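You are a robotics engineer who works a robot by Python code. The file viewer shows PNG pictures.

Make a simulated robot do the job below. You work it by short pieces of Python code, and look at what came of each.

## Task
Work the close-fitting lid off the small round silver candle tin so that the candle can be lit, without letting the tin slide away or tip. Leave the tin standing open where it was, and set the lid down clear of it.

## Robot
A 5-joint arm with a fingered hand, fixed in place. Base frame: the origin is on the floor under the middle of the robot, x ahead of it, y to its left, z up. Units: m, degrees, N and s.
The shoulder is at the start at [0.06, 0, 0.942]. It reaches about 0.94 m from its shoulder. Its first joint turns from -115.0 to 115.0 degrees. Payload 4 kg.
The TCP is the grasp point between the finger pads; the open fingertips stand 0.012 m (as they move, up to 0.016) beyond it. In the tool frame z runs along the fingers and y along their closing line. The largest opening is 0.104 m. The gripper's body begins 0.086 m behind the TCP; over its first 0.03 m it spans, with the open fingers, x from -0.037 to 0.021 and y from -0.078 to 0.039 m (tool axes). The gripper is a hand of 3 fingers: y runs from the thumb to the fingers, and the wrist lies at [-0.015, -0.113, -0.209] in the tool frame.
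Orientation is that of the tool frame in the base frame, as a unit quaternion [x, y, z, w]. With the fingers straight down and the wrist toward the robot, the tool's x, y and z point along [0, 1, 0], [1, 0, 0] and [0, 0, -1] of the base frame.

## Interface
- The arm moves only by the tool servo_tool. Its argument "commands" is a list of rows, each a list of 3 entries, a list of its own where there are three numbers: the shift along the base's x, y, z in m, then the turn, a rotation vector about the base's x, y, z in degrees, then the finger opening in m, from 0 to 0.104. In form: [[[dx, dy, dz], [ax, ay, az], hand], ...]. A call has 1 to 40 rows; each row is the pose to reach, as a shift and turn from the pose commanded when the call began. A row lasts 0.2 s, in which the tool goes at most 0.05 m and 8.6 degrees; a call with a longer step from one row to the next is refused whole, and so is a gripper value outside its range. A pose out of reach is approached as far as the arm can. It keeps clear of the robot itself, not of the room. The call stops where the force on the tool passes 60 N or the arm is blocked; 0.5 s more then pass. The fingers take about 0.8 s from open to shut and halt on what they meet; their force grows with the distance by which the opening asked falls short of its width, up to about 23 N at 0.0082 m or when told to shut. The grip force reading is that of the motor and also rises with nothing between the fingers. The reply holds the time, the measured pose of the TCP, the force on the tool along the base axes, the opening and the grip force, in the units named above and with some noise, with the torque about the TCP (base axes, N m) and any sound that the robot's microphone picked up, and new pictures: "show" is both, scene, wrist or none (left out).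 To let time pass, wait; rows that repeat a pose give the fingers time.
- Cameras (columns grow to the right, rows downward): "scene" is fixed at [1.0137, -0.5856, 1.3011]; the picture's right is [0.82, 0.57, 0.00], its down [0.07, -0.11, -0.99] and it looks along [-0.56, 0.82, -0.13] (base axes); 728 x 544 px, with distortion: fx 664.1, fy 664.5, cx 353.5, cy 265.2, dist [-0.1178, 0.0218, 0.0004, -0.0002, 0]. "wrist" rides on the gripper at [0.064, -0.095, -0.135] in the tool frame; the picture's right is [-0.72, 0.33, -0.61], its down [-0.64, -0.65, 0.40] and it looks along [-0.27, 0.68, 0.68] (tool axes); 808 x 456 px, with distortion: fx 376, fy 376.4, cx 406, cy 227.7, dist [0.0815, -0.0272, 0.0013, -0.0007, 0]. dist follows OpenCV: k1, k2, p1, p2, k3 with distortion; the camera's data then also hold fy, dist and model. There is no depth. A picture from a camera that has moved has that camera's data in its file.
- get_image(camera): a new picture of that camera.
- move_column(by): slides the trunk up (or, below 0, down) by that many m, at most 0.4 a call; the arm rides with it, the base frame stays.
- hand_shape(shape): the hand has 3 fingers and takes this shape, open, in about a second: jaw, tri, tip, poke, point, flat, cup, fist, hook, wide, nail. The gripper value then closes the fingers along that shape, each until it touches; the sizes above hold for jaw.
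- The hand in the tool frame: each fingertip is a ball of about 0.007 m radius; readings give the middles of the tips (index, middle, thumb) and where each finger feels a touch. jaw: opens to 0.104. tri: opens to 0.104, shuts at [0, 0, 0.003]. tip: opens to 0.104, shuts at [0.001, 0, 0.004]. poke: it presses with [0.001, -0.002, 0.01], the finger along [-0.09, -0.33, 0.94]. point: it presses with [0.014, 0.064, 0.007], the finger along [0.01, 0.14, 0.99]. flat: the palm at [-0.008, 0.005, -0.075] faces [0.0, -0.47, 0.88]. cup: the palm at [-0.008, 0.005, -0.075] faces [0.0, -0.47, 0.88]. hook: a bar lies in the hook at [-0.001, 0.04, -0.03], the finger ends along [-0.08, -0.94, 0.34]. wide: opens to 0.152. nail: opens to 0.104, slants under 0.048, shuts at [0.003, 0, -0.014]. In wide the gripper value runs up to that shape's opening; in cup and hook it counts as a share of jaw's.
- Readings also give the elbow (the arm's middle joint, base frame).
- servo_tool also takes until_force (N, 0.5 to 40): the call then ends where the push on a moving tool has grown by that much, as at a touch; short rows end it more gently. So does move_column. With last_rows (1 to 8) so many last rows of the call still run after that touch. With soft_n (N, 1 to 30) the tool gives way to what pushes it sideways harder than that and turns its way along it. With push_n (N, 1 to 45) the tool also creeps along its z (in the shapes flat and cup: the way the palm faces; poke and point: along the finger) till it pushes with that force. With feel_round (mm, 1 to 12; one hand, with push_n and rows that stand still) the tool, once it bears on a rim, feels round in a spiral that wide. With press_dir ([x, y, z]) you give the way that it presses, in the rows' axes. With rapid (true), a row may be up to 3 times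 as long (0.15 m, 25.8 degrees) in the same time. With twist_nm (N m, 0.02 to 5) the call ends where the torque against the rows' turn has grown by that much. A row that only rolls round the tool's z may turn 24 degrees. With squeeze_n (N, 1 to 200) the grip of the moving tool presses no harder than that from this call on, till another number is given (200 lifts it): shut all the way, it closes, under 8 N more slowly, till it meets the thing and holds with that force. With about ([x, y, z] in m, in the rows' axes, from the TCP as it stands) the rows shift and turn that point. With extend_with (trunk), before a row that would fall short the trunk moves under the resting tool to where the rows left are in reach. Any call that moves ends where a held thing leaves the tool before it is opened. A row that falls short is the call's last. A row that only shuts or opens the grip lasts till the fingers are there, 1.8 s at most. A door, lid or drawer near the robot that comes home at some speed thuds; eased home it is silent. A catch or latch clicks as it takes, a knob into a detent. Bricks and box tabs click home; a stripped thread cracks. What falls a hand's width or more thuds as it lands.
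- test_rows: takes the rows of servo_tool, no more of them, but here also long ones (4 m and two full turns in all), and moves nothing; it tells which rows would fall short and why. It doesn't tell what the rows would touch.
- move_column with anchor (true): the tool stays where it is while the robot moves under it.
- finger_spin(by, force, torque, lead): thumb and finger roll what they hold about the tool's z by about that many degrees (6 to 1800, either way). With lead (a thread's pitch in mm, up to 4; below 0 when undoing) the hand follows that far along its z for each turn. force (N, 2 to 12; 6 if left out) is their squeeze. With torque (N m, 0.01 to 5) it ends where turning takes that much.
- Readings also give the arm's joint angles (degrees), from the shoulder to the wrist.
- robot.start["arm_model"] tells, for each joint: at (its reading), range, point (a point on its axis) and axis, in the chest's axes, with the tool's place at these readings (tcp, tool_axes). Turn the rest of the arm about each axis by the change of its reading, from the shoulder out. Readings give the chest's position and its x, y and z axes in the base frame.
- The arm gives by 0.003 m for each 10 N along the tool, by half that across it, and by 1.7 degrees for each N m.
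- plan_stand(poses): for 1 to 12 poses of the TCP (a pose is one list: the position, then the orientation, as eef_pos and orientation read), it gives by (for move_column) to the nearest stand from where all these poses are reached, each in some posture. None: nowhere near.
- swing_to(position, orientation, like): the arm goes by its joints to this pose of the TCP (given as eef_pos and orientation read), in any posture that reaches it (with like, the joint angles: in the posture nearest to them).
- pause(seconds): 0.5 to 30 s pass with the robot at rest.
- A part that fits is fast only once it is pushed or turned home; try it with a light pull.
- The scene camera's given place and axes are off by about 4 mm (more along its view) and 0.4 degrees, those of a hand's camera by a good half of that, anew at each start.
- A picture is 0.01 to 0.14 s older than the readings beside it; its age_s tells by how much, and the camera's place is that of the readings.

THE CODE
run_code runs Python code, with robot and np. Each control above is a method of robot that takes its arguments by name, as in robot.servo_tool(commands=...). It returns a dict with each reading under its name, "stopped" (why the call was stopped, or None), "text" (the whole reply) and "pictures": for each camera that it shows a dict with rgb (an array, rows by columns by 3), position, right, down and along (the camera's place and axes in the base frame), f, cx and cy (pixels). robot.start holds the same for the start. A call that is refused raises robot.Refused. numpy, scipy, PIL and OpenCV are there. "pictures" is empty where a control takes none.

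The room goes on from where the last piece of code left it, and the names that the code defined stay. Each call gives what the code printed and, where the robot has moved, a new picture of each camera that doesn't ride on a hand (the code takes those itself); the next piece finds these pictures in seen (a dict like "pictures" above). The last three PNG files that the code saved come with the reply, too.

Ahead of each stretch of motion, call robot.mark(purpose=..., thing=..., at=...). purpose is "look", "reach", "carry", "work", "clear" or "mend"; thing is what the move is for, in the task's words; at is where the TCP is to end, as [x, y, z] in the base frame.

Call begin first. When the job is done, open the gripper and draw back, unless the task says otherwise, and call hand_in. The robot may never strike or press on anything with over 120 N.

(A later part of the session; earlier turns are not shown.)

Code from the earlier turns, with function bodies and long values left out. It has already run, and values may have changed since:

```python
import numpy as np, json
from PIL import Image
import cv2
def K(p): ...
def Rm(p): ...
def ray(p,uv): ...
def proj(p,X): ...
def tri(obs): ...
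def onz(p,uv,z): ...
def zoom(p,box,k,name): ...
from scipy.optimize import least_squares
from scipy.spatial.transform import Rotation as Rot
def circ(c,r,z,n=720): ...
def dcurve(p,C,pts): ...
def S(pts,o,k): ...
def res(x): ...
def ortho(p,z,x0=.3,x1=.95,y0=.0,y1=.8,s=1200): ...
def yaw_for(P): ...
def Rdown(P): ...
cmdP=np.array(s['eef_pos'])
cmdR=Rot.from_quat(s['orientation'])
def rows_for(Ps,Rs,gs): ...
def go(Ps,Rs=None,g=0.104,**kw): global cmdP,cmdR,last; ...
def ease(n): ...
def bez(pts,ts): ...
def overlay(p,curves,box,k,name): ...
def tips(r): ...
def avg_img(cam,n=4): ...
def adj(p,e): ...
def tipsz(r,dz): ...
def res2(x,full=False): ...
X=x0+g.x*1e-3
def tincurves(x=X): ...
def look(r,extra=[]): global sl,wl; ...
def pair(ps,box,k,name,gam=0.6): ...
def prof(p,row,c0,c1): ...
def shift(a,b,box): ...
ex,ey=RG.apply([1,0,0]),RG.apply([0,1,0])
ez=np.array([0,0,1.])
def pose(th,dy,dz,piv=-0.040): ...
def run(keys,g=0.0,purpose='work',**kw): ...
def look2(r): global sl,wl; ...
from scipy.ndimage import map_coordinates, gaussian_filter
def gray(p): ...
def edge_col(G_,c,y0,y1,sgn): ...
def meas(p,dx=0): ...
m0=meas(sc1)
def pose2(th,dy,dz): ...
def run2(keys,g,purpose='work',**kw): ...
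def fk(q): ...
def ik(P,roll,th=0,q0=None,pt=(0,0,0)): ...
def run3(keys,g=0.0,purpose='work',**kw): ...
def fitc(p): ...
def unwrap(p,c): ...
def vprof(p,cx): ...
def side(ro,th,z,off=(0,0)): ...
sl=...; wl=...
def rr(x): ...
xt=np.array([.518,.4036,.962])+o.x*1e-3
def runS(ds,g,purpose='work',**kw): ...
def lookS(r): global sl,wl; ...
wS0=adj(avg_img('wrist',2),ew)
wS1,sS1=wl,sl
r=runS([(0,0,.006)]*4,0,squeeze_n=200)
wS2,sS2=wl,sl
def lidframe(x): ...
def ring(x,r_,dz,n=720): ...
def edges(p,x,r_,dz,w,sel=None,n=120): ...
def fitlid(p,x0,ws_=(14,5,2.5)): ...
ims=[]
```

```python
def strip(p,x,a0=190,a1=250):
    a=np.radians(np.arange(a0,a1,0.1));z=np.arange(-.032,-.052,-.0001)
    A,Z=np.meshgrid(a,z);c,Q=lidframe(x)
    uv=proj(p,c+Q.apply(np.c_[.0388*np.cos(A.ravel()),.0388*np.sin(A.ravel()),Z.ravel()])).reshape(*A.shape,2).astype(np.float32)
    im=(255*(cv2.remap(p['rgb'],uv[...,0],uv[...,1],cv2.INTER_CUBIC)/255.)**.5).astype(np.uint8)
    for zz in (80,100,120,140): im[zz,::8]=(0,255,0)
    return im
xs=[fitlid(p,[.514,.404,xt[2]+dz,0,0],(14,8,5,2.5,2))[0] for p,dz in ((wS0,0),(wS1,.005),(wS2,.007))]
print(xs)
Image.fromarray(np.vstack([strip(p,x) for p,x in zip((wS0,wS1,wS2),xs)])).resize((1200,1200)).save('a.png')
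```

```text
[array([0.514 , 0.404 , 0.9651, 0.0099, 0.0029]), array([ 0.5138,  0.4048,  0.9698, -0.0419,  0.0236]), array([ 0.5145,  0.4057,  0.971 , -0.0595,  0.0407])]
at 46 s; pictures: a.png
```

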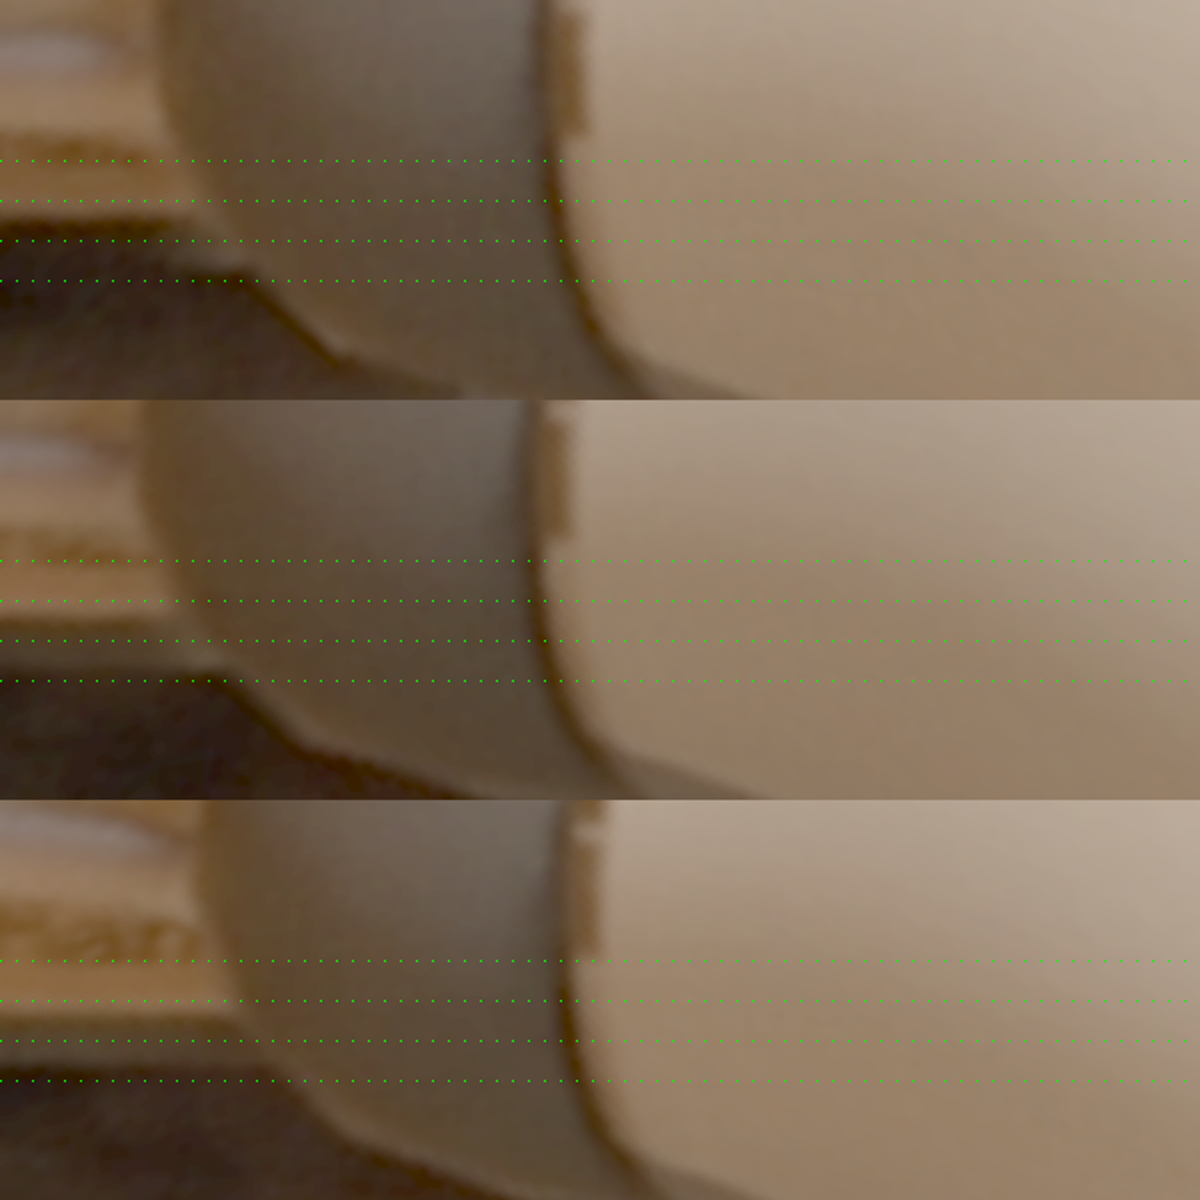

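```python
r=runS([(0,0,.006)]*4,0,squeeze_n=1.0)
lookS(r); wS3=wl
x3,_=fitlid(wl,xs[2],(14,8,5,2.5,2)); print(x3)
Image.fromarray(np.vstack([strip(p,x,165,225) for p,x in zip((wS1,wS2,wS3),(xs[1],xs[2],x3))])).resize((900,900)).save('c.png')
```

```text
t: 47.4
eef_pos: [0.5189, 0.401, 0.9494]
orientation: [0.64, 0.467, 0.468, -0.391]
force: [-0.6, 0.2, -1.8]
mean force: [0.07, 0.08, -1.65]
moment: [0.0, -0.01, 0.0]
finger_gap: 0.0736
gripper_force: 1.9
shape: wide
fingertips: [[0.0057, 0.037, 0.0041], [-0.0108, 0.0367, 0.0045], [0.0005, -0.0495, 0.0032]]
touch: [[0.0096, 0.0329, 0.0027], [-0.0115, 0.0312, 0.0032], [0.0017, -0.0437, -0.0026]]
joint angles: [-37.8, 16.7, 0.0, 126.2, 0.0, -39.0, 84.0]
elbow: [0.1664, 0.0835, 1.2567]
joints allow a turn about the tool's z of: [20.0, 0.0]
trunk travel left (down, up): [-0.455, 0.535]
chest position: [0.0001, 0.0007, 0.9419]
chest axes: [[1.0, 0.0, -0.0001], [0.0, 1.0, -0.0002], [0.0001, 0.0002, 1.0]]
tips [[0.5562 0.3966 0.9515]
 [0.554  0.3933 0.9355]
 [0.472  0.4169 0.9522]]
[ 0.5133  0.406   0.9707 -0.061   0.0459]
at 47 s; pictures: scene, a.png, b.png, c.png
```

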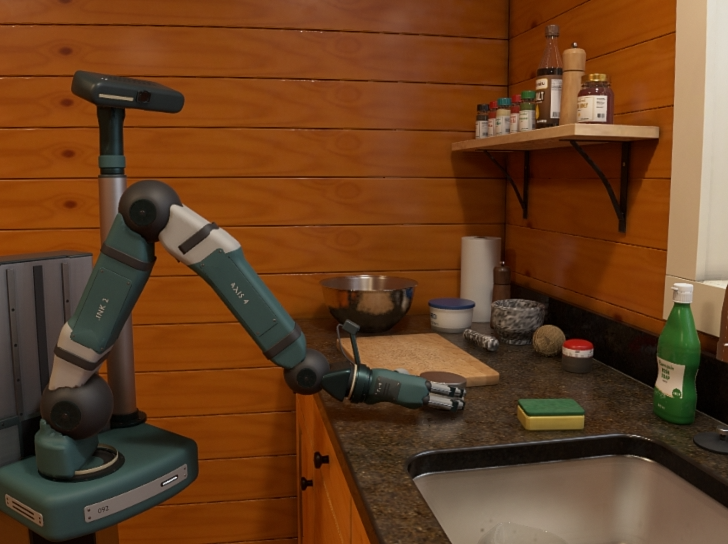

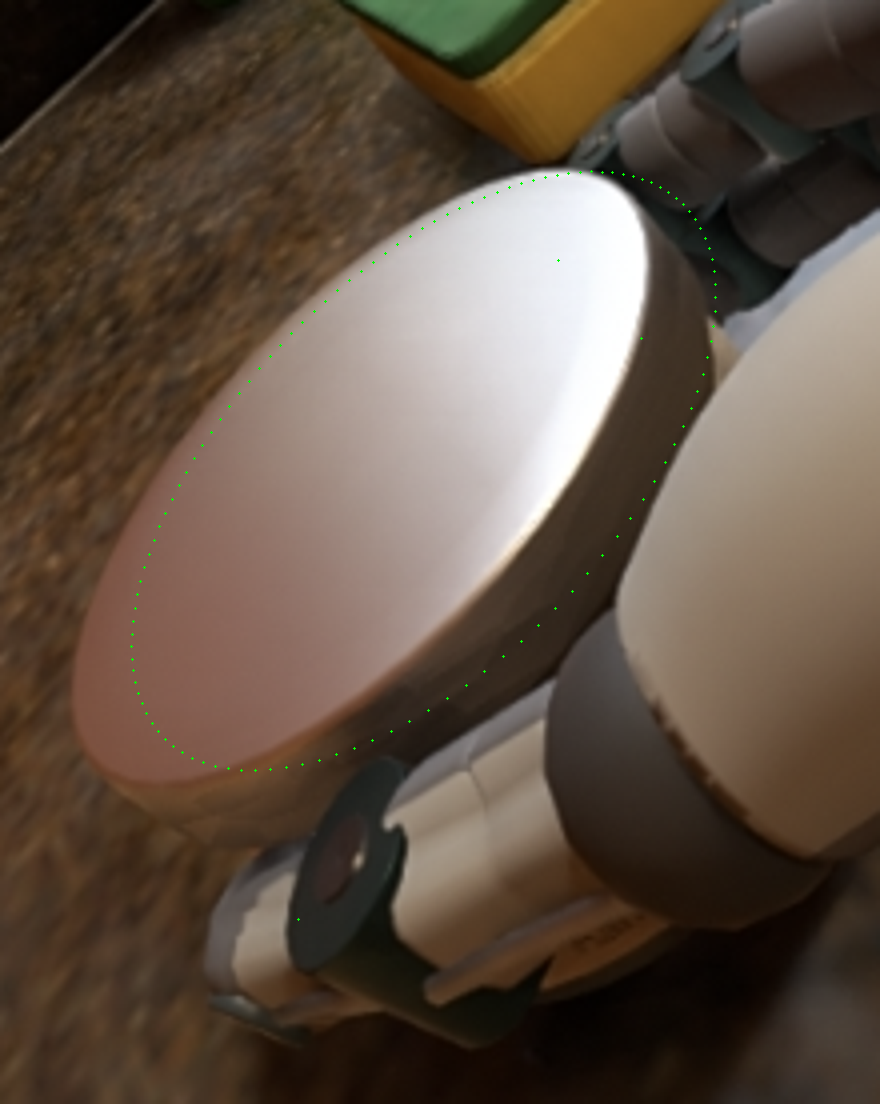

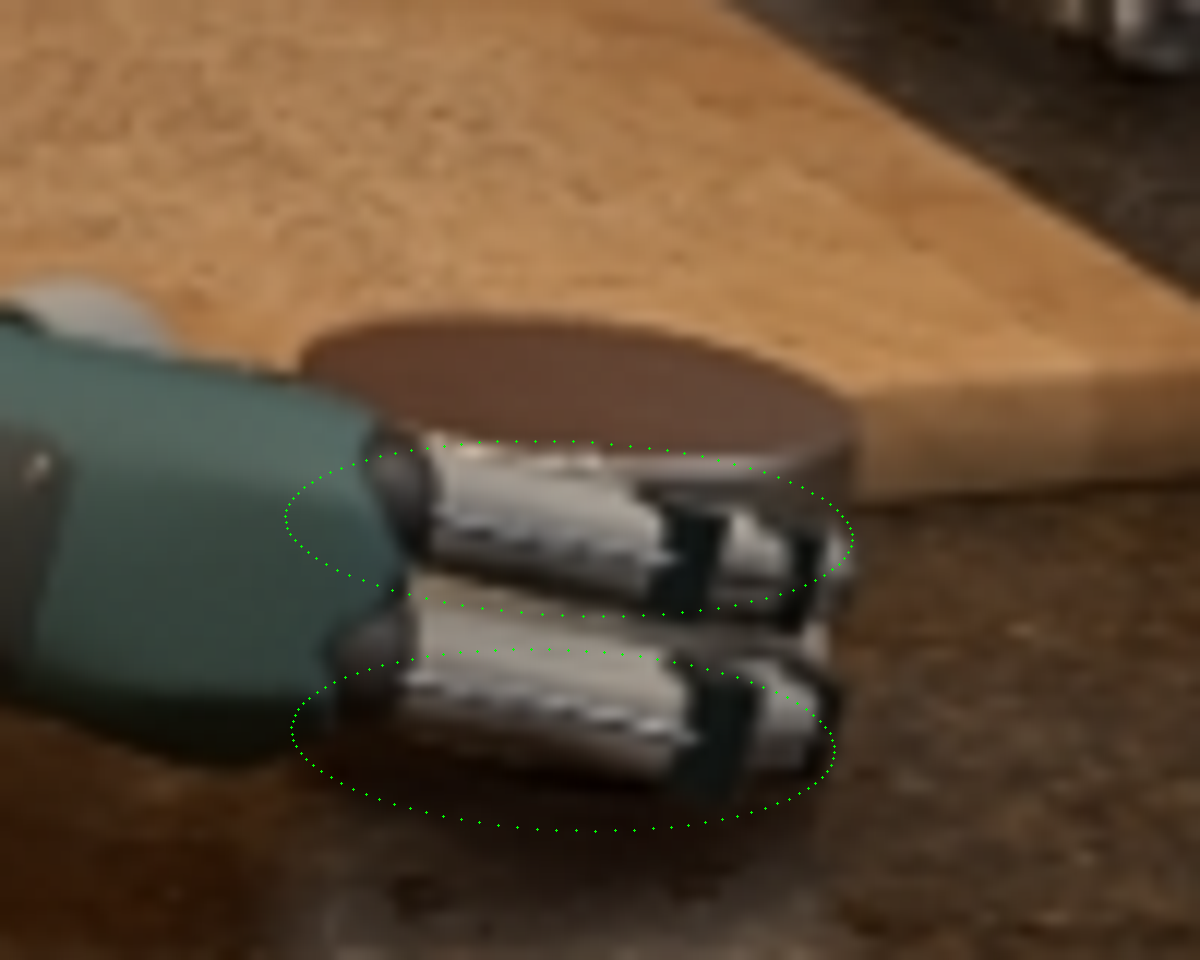

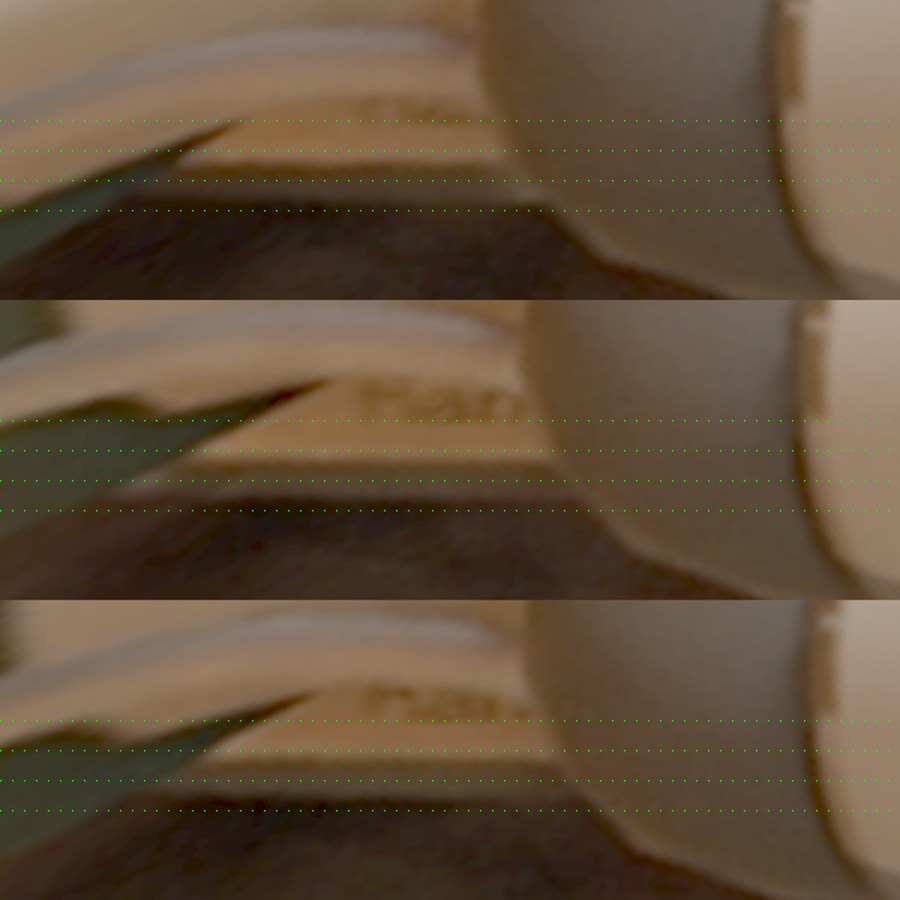

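```python
tc=np.array([0.5172,0.4028,0.])
r=runS([(.002,-.0004,.005),(.0045,-.001,.002),(.005,-.001,-.0003),(.005,-.001,-.0003)],[0,0,0,.1],purpose='mend')
e=ease(17)
pr=[side(84*(1-t),-3.6-10.9*t**1.5,0.9465+0.0125*t+0.01*t*(1-t),off=(.004*(1-t),0))[1:3] for t in e]
print(max(np.degrees((b[1]*a[1].inv()).magnitude()) for a,b in zip([(cmdP,cmdR)]+pr,pr)))
gs=[.1]*(len(pr)-3)+[.096,.091,.088]
t=robot.test_rows(commands=rows_for([a for a,b in pr],[b for a,b in pr],gs)); print(t['text'])
if 'every row is in reach' in t['text']:
    robot.mark(purpose='mend',thing='lid of the candle tin',at=pr[-1][0].tolist())
    r=go([a for a,b in pr],[b for a,b in pr],g=gs)
    print('tips y,z',[(round(float((t-np.r_[X[:2],0])@ey),4),round(float(t[2]),4)) for t in tips(r)],cmdP)
    look2(r); print(fitc(wl)-X[:2])
```

```text
t: 49.2
eef_pos: [0.5232, 0.4012, 0.9425]
orientation: [0.641, 0.465, 0.47, -0.389]
force: [0.6, 0.0, 0.4]
moment: [-0.02, -0.02, -0.01]
finger_gap: 0.0941
gripper_force: 0.0
shape: wide
fingertips: [[0.0069, 0.0571, 0.0023], [-0.0112, 0.0566, 0.0036], [0.0006, -0.058, 0.0018]]
joint angles: [-37.5, 18.0, 0.0, 125.7, 0.0, -39.7, 83.9]
elbow: [0.1721, 0.0866, 1.2536]
joints allow a turn about the tool's z of: [20.0, 0.0]
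trunk travel left (down, up): [-0.455, 0.535]
chest position: [-0.0, 0.0006, 0.9419]
chest axes: [[1.0, 0.0, 0.0], [0.0, 1.0, -0.0002], [0.0, 0.0002, 1.0]]
tips [[0.5796 0.3898 0.9451]
 [0.5771 0.387  0.9273]
 [0.4679 0.4184 0.9462]]
9.023279526503018
every row is in reach
fingertips at the last pose, as now bent (base frame): [[0.555, 0.444, 0.944], [0.566, 0.431, 0.944], [0.474, 0.368, 0.974]]
Traceback (most recent call last):
  File "code36", line 10, in <module>
    r=go([a for a,b in pr],[b for a,b in pr],g=gs)
  File "code4", line 12, in go
    r=robot.servo_tool(commands=rows_for(Ps,Rs,gs),**kw); last=r
Refused: row 6 steps farther than a row can; nothing moved
at 49 s; pictures: scene
```

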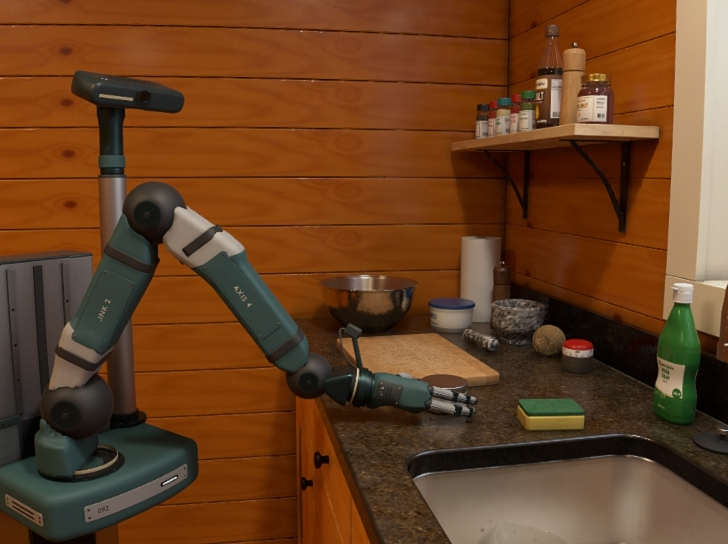

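```python
e=ease(20)
pr=[side(84*(1-t),-3.6-10.9*t**1.5,0.9465+0.0115*t+0.014*t*(1-t),off=(.004*(1-t),0))[1:3] for t in e]
print(max(np.degrees((b[1]*a[1].inv()).magnitude()) for a,b in zip([(cmdP,cmdR)]+pr,pr)))
gs=[.1]*(len(pr)-3)+[.096,.091,.088]
robot.mark(purpose='mend',thing='lid of the candle tin',at=pr[-1][0].tolist())
r=go([a for a,b in pr],[b for a,b in pr],g=gs)
print('tips y,z',[(round(float((t-np.r_[X[:2],0])@ey),4),round(float(t[2]),4)) for t in tips(r)],cmdP)
look2(r); xl,e_=fitlid(wl,[*tc[:2],.963,0,0]);print(xl,e_)
```

```text
7.6781987743542865
t: 53.8
eef_pos: [0.5177, 0.4039, 0.9592]
orientation: [0.419, 0.899, -0.113, -0.053]
force: [1.0, 0.0, 0.1]
moment: [-0.01, 0.03, 0.0]
finger_gap: 0.0978
gripper_force: 0.1
shape: wide
fingertips: [[0.0065, 0.0512, 0.0038], [-0.0114, 0.052, 0.0034], [-0.0006, -0.0539, 0.0035]]
joint angles: [-40.0, 28.9, 0.0, 71.9, 0.0, 56.5, 0.2]
elbow: [0.2101, 0.1252, 1.2221]
joints allow a turn about the tool's z of: [0.0, 0.0]
trunk travel left (down, up): [-0.455, 0.535]
chest position: [0.0001, 0.0007, 0.9419]
chest axes: [[1.0, 0.0, -0.0001], [0.0, 1.0, -0.0002], [0.0001, 0.0002, 1.0]]
tips y,z [(0.0501, 0.9428), (0.051, 0.943), (-0.0516, 0.9692)] [0.5172 0.4043 0.9617]
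[ 0.5158  0.4069  0.9697 -0.0783  0.0066] 0.48020370321097267
at 54 s; pictures: scene, a.png, b.png
```

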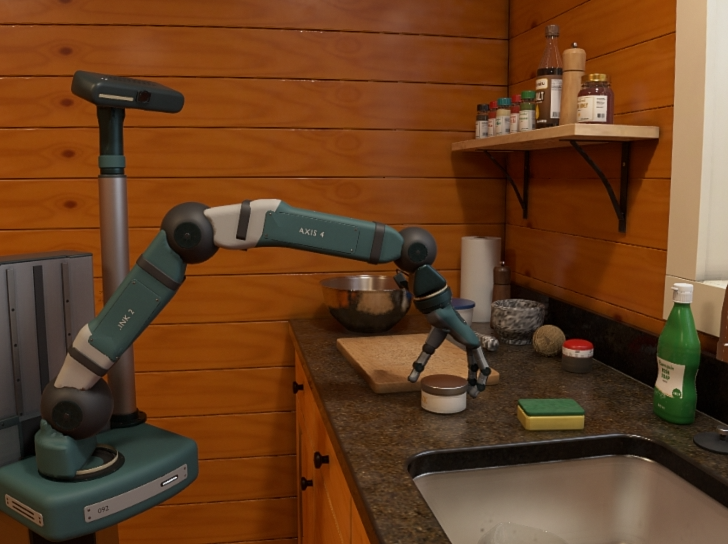

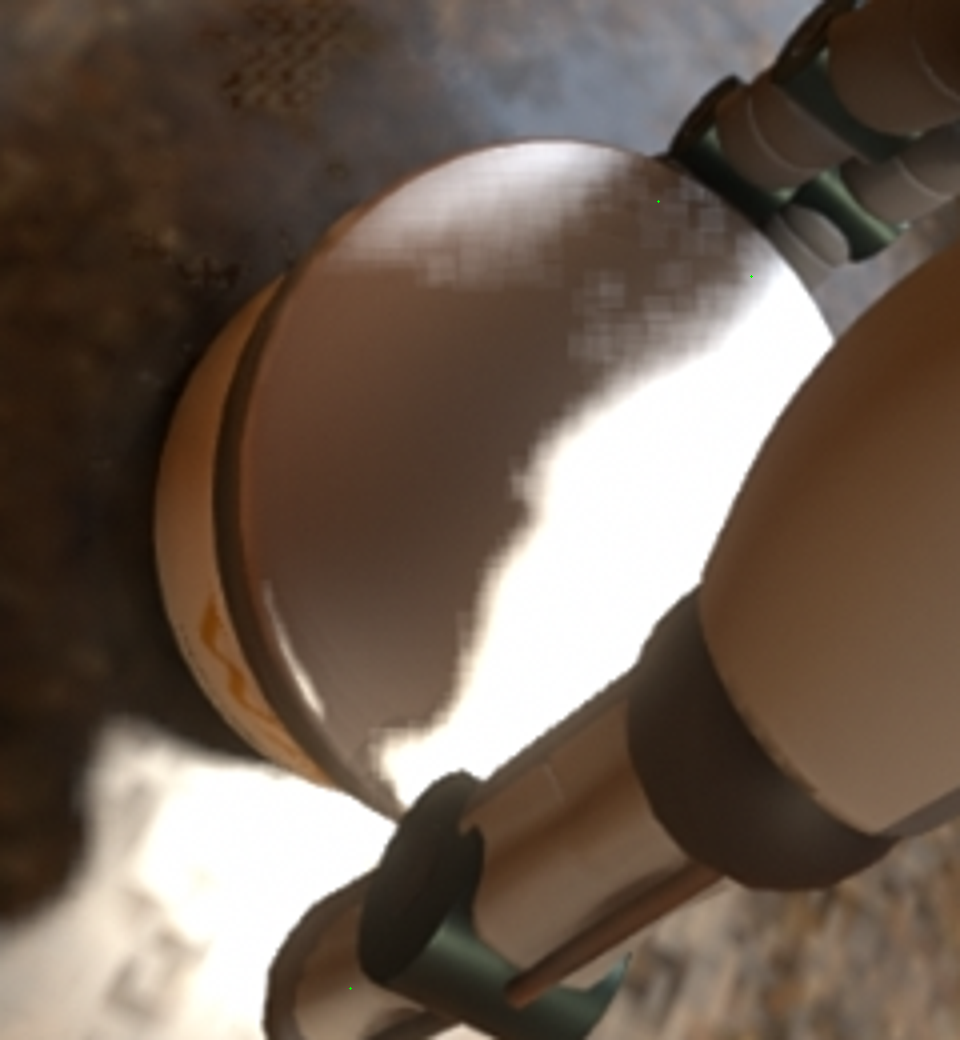

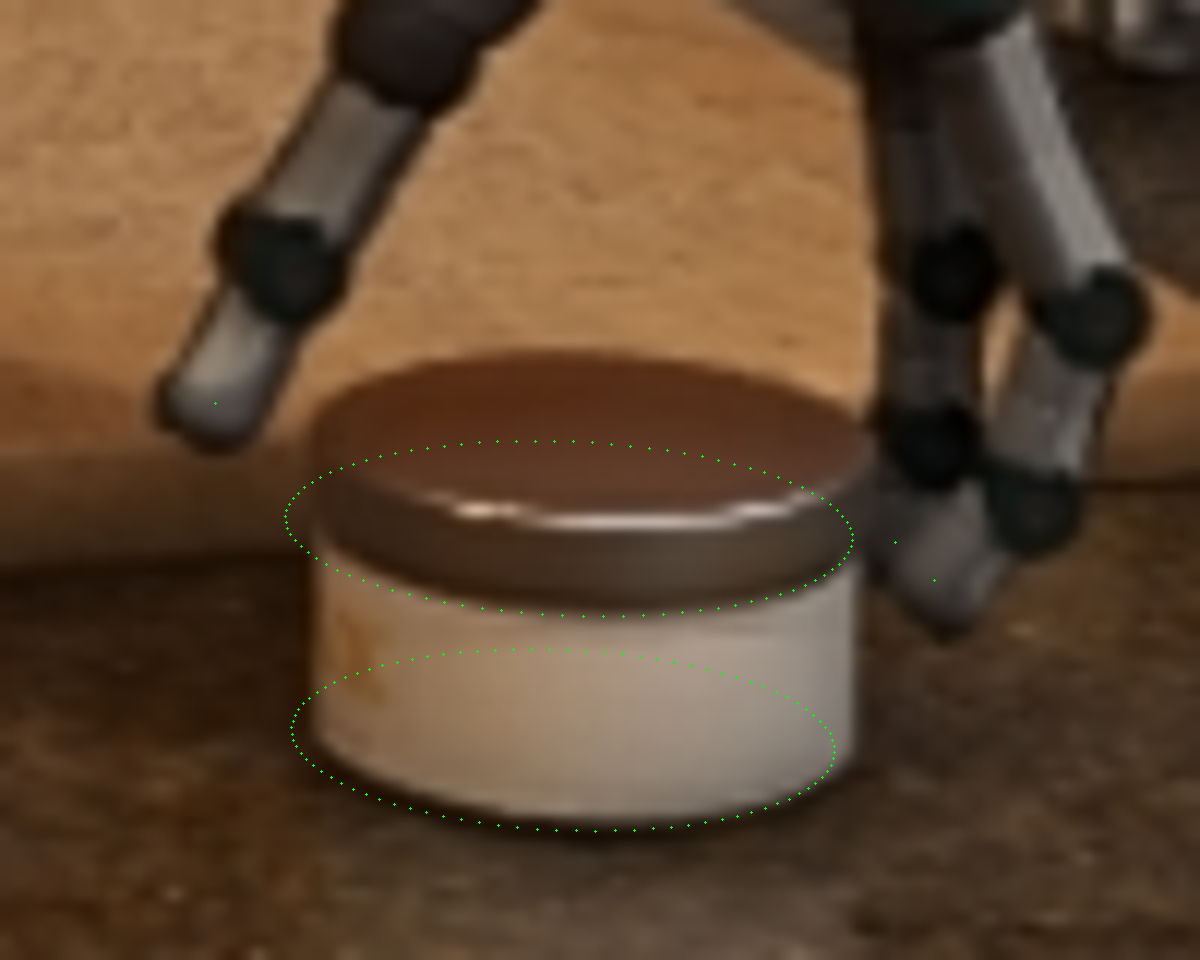

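```python
B=cmdP+0.0042*ey+0.0032*ex+0.002*ez; RB=cmdR; A2=B+RB.apply([0,-0.045,0.003])
r=run2([(0,0,0),(0,0,0),(0,0,0),(0.3,0,-.0015),(0.6,0,-.003),(0.6,0,-.003),(0.6,0,-.003)],g=[.084,.0765,.0765,.0765,.073,.073,.073],purpose='reach',squeeze_n=200)
look2(r);print((m0-meas(sl,2))*1.75)
```

```text
t: 56.3
eef_pos: [0.5194, 0.4109, 0.9616]
orientation: [0.42, 0.899, -0.111, -0.053]
force: [0.0, 1.3, 2.4]
mean force: [0.69, 0.32, 3.0]
moment: [-0.05, 0.08, -0.04]
finger_gap: 0.0723
gripper_force: 0.1
shape: wide
fingertips: [[0.0052, 0.0439, 0.0041], [-0.0115, 0.0443, 0.0037], [0.0005, -0.0465, 0.0029]]
touch: [-, -, [-0.0002, -0.0436, 0.0087]]
joint angles: [-40.4, 29.6, 0.0, 70.7, 0.0, 56.8, 0.5]
elbow: [0.212, 0.1299, 1.2171]
joints allow a turn about the tool's z of: [0.0, 0.0]
trunk travel left (down, up): [-0.455, 0.535]
chest position: [-0.0, 0.0007, 0.9419]
chest axes: [[1.0, 0.0, 0.0], [0.0, 1.0, -0.0002], [0.0, 0.0002, 1.0]]
F(y,x,z) 0.73 -0.2 3.0 Mx 0.093 My 0.013
tips y,z [(0.0489, 0.9469), (0.0493, 0.9472), (-0.0385, 0.9701)]
[[ 2.2458  1.75    1.6917  1.6333  1.3708  0.4375  0.0292]
 [-0.4375  0.0583  0.4958  1.2833  1.6917  2.5667  3.7917]
 [-0.2333  0.2333  0.4375  1.575   2.2458  2.975   4.1417]]
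at 56 s; pictures: scene, a.png, b.png
```

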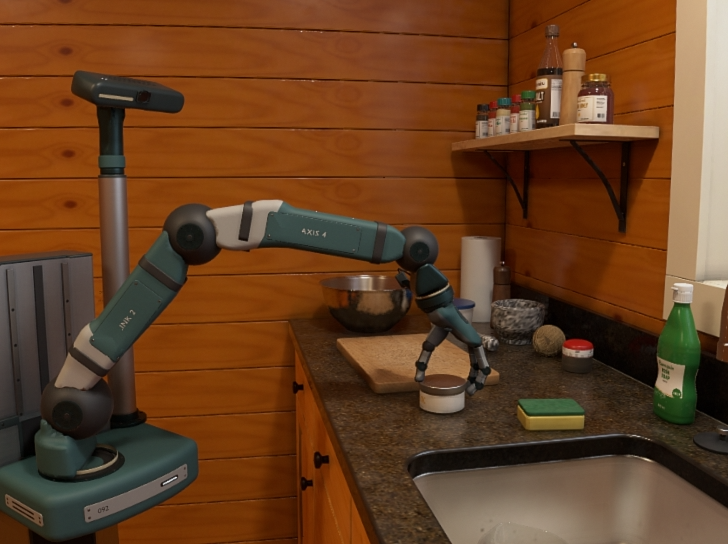

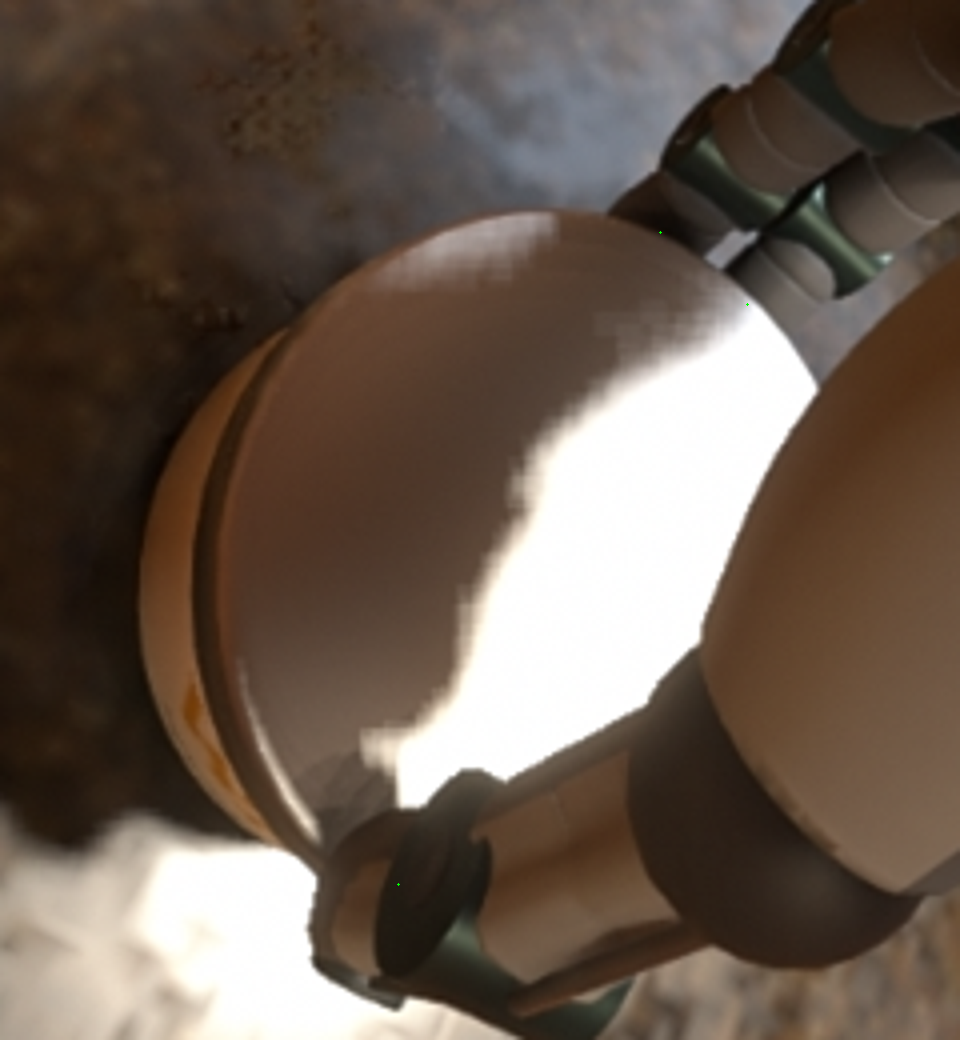

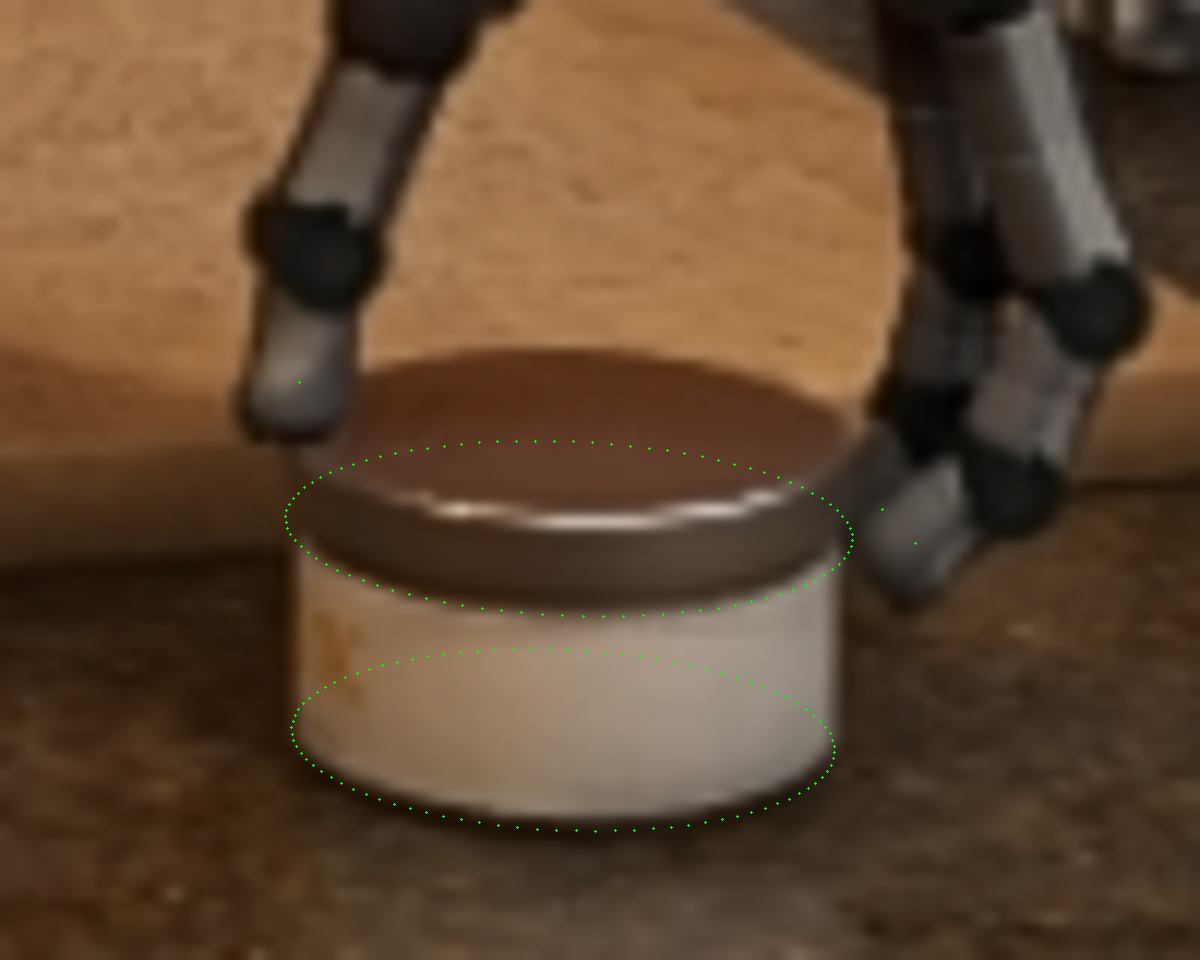

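```python
r=run2([(0.6,-.0033,-.003),(0.8,-.0033,-.006),(1.4,-.003,-.009),(2.2,-.0025,-.0115),(3,-.0015,-.013),(3,-.0015,-.013),(3,-.0015,-.013)],g=[.073,.073,.0695,.0695,.066,.066,.066])
look2(r);print((m0-meas(sl,1))*1.75)
```

```text
t: 58.1
eef_pos: [0.516, 0.4095, 0.9592]
orientation: [0.42, 0.901, -0.098, -0.047]
force: [-0.6, 1.2, 16.2]
mean force: [-2.16, -0.34, 16.16]
moment: [-0.48, 0.55, -0.04]
finger_gap: 0.0685
gripper_force: 6.2
shape: wide
fingertips: [[0.0052, 0.0385, 0.004], [-0.0109, 0.0381, 0.0036], [-0.0007, -0.0471, 0.0017]]
touch: [[0.0051, 0.0329, 0.0069], [-0.0111, 0.0325, 0.0061], [-0.001, -0.0458, 0.0072]]
joint angles: [-40.3, 28.1, 0.0, 73.6, 0.0, 53.8, 0.4]
elbow: [0.207, 0.1267, 1.2251]
joints allow a turn about the tool's z of: [0.0, 0.0]
trunk travel left (down, up): [-0.455, 0.535]
chest position: [-0.0012, -0.0004, 0.9413]
chest axes: [[1.0, 0.0, 0.0011], [-0.0001, 1.0, 0.0006], [-0.0011, -0.0006, 1.0]]
F(y,x,z) -1.87 1.13 16.16 Mx 0.73 My -0.014
tips y,z [(0.0405, 0.947), (0.0402, 0.9474), (-0.0426, 0.9677)]
[[ 4.4042  4.5792  4.9292  5.4542  6.475   5.9208  4.0542]
 [-1.3417 -0.0292  1.1375  3.3833  5.5417  7.5542  5.3958]
 [ 0.1167  1.1375  1.8958  3.5     5.8917  6.4167  4.3167]]
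at 58 s; pictures: scene, a.png, b.png
```

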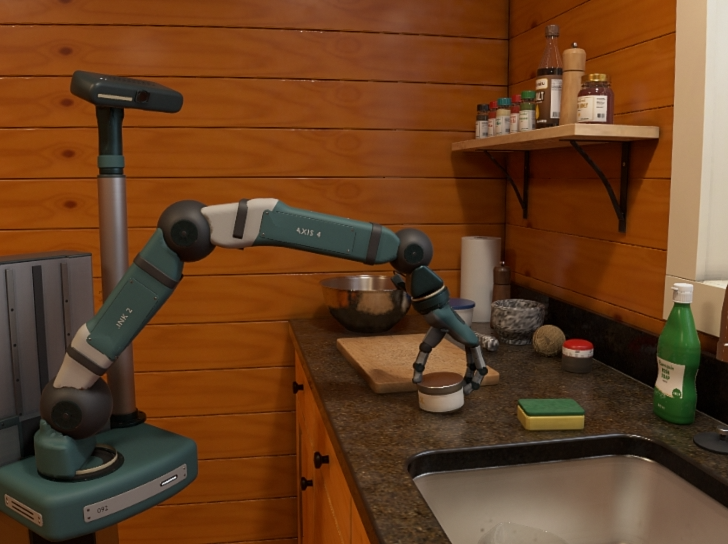

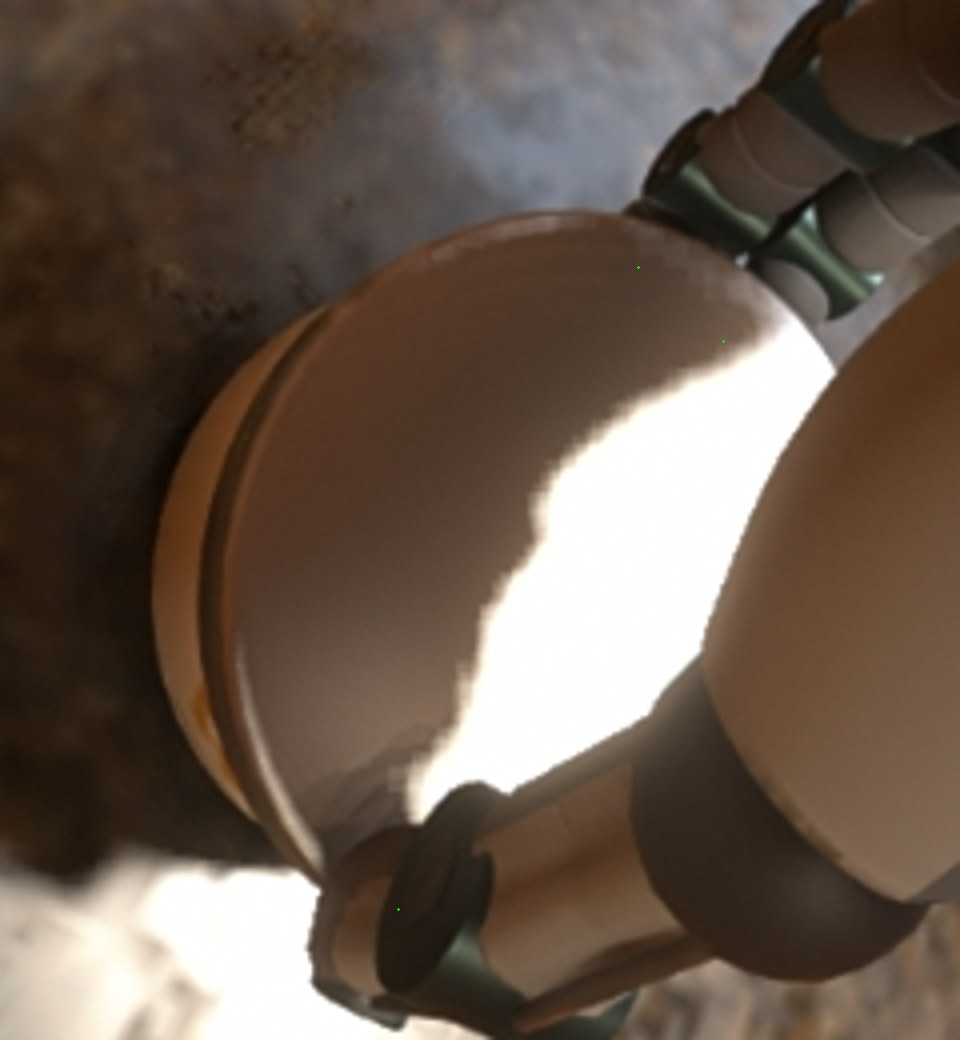

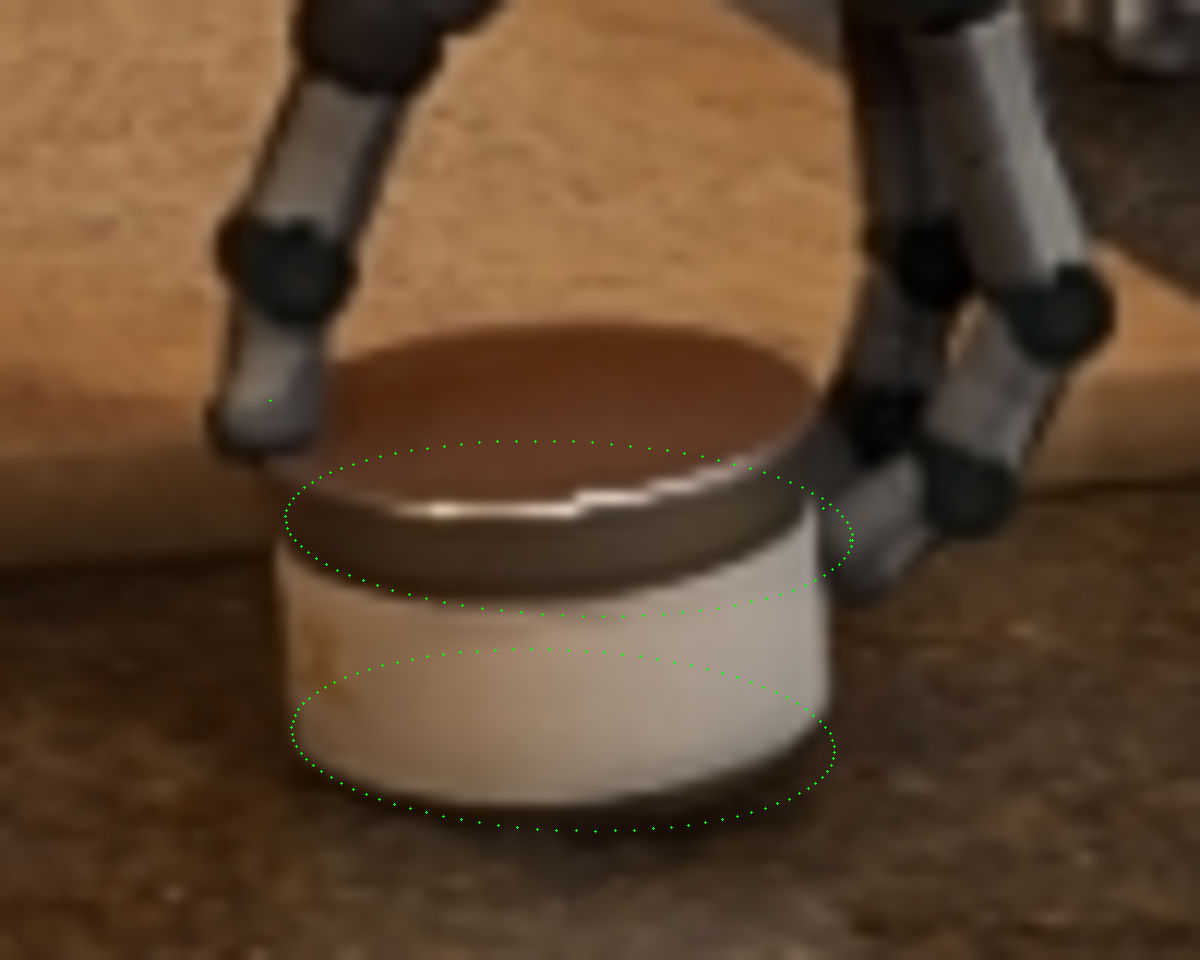

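```python
r=run2([(2,-.001,-.008),(1,-.002,-.003),(0.6,-.0035,.001),(0.6,-.0045,.0015),(0.6,-.0045,0),(0.8,-.0043,-.002),(1,-.004,-.004),(1,-.004,-.004),(1,-.004,-.004)],g=[.0725,.078,.078,.078,.078,.0735,.0735,.0735,.0735],purpose='mend')
look2(r);print((m0-meas(sl,0))*1.75)
```

```text
t: 60.4
eef_pos: [0.5162, 0.4075, 0.9617]
orientation: [0.42, 0.9, -0.108, -0.052]
force: [-0.3, 0.5, 4.9]
mean force: [0.72, 0.67, 5.54]
moment: [-0.09, 0.18, -0.03]
finger_gap: 0.0694
gripper_force: 0.8
shape: wide
fingertips: [[0.0057, 0.0403, 0.0041], [-0.011, 0.0406, 0.004], [0.0002, -0.0421, 0.0027]]
touch: [[0.0058, 0.0369, -0.0005], -, [0.0008, -0.0403, 0.0095]]
joint angles: [-40.3, 28.6, 0.0, 72.3, 0.0, 55.9, 0.4]
elbow: [0.2075, 0.1252, 1.2197]
joints allow a turn about the tool's z of: [0.0, 0.0]
trunk travel left (down, up): [-0.455, 0.535]
chest position: [-0.0002, -0.001, 0.9415]
chest axes: [[1.0, 0.0, 0.0002], [0.0, 1.0, 0.0], [-0.0002, 0.0, 1.0]]
F(y,x,z) 0.98 0.05 5.54 Mx 0.196 My 0.047
tips y,z [(0.0408, 0.9481), (0.0411, 0.9481), (-0.0389, 0.9691)]
[[ 0.1458  1.7208  1.8375  2.0417  2.9458  2.3333  1.7208]
 [-0.3792  0.1167  0.4958  1.3708  1.9833  2.9167  3.9375]
 [ 0.2042  0.4958  0.8458  1.6625  2.7417  3.0917  3.85  ]]
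at 60 s; pictures: scene, a.png, b.png
```

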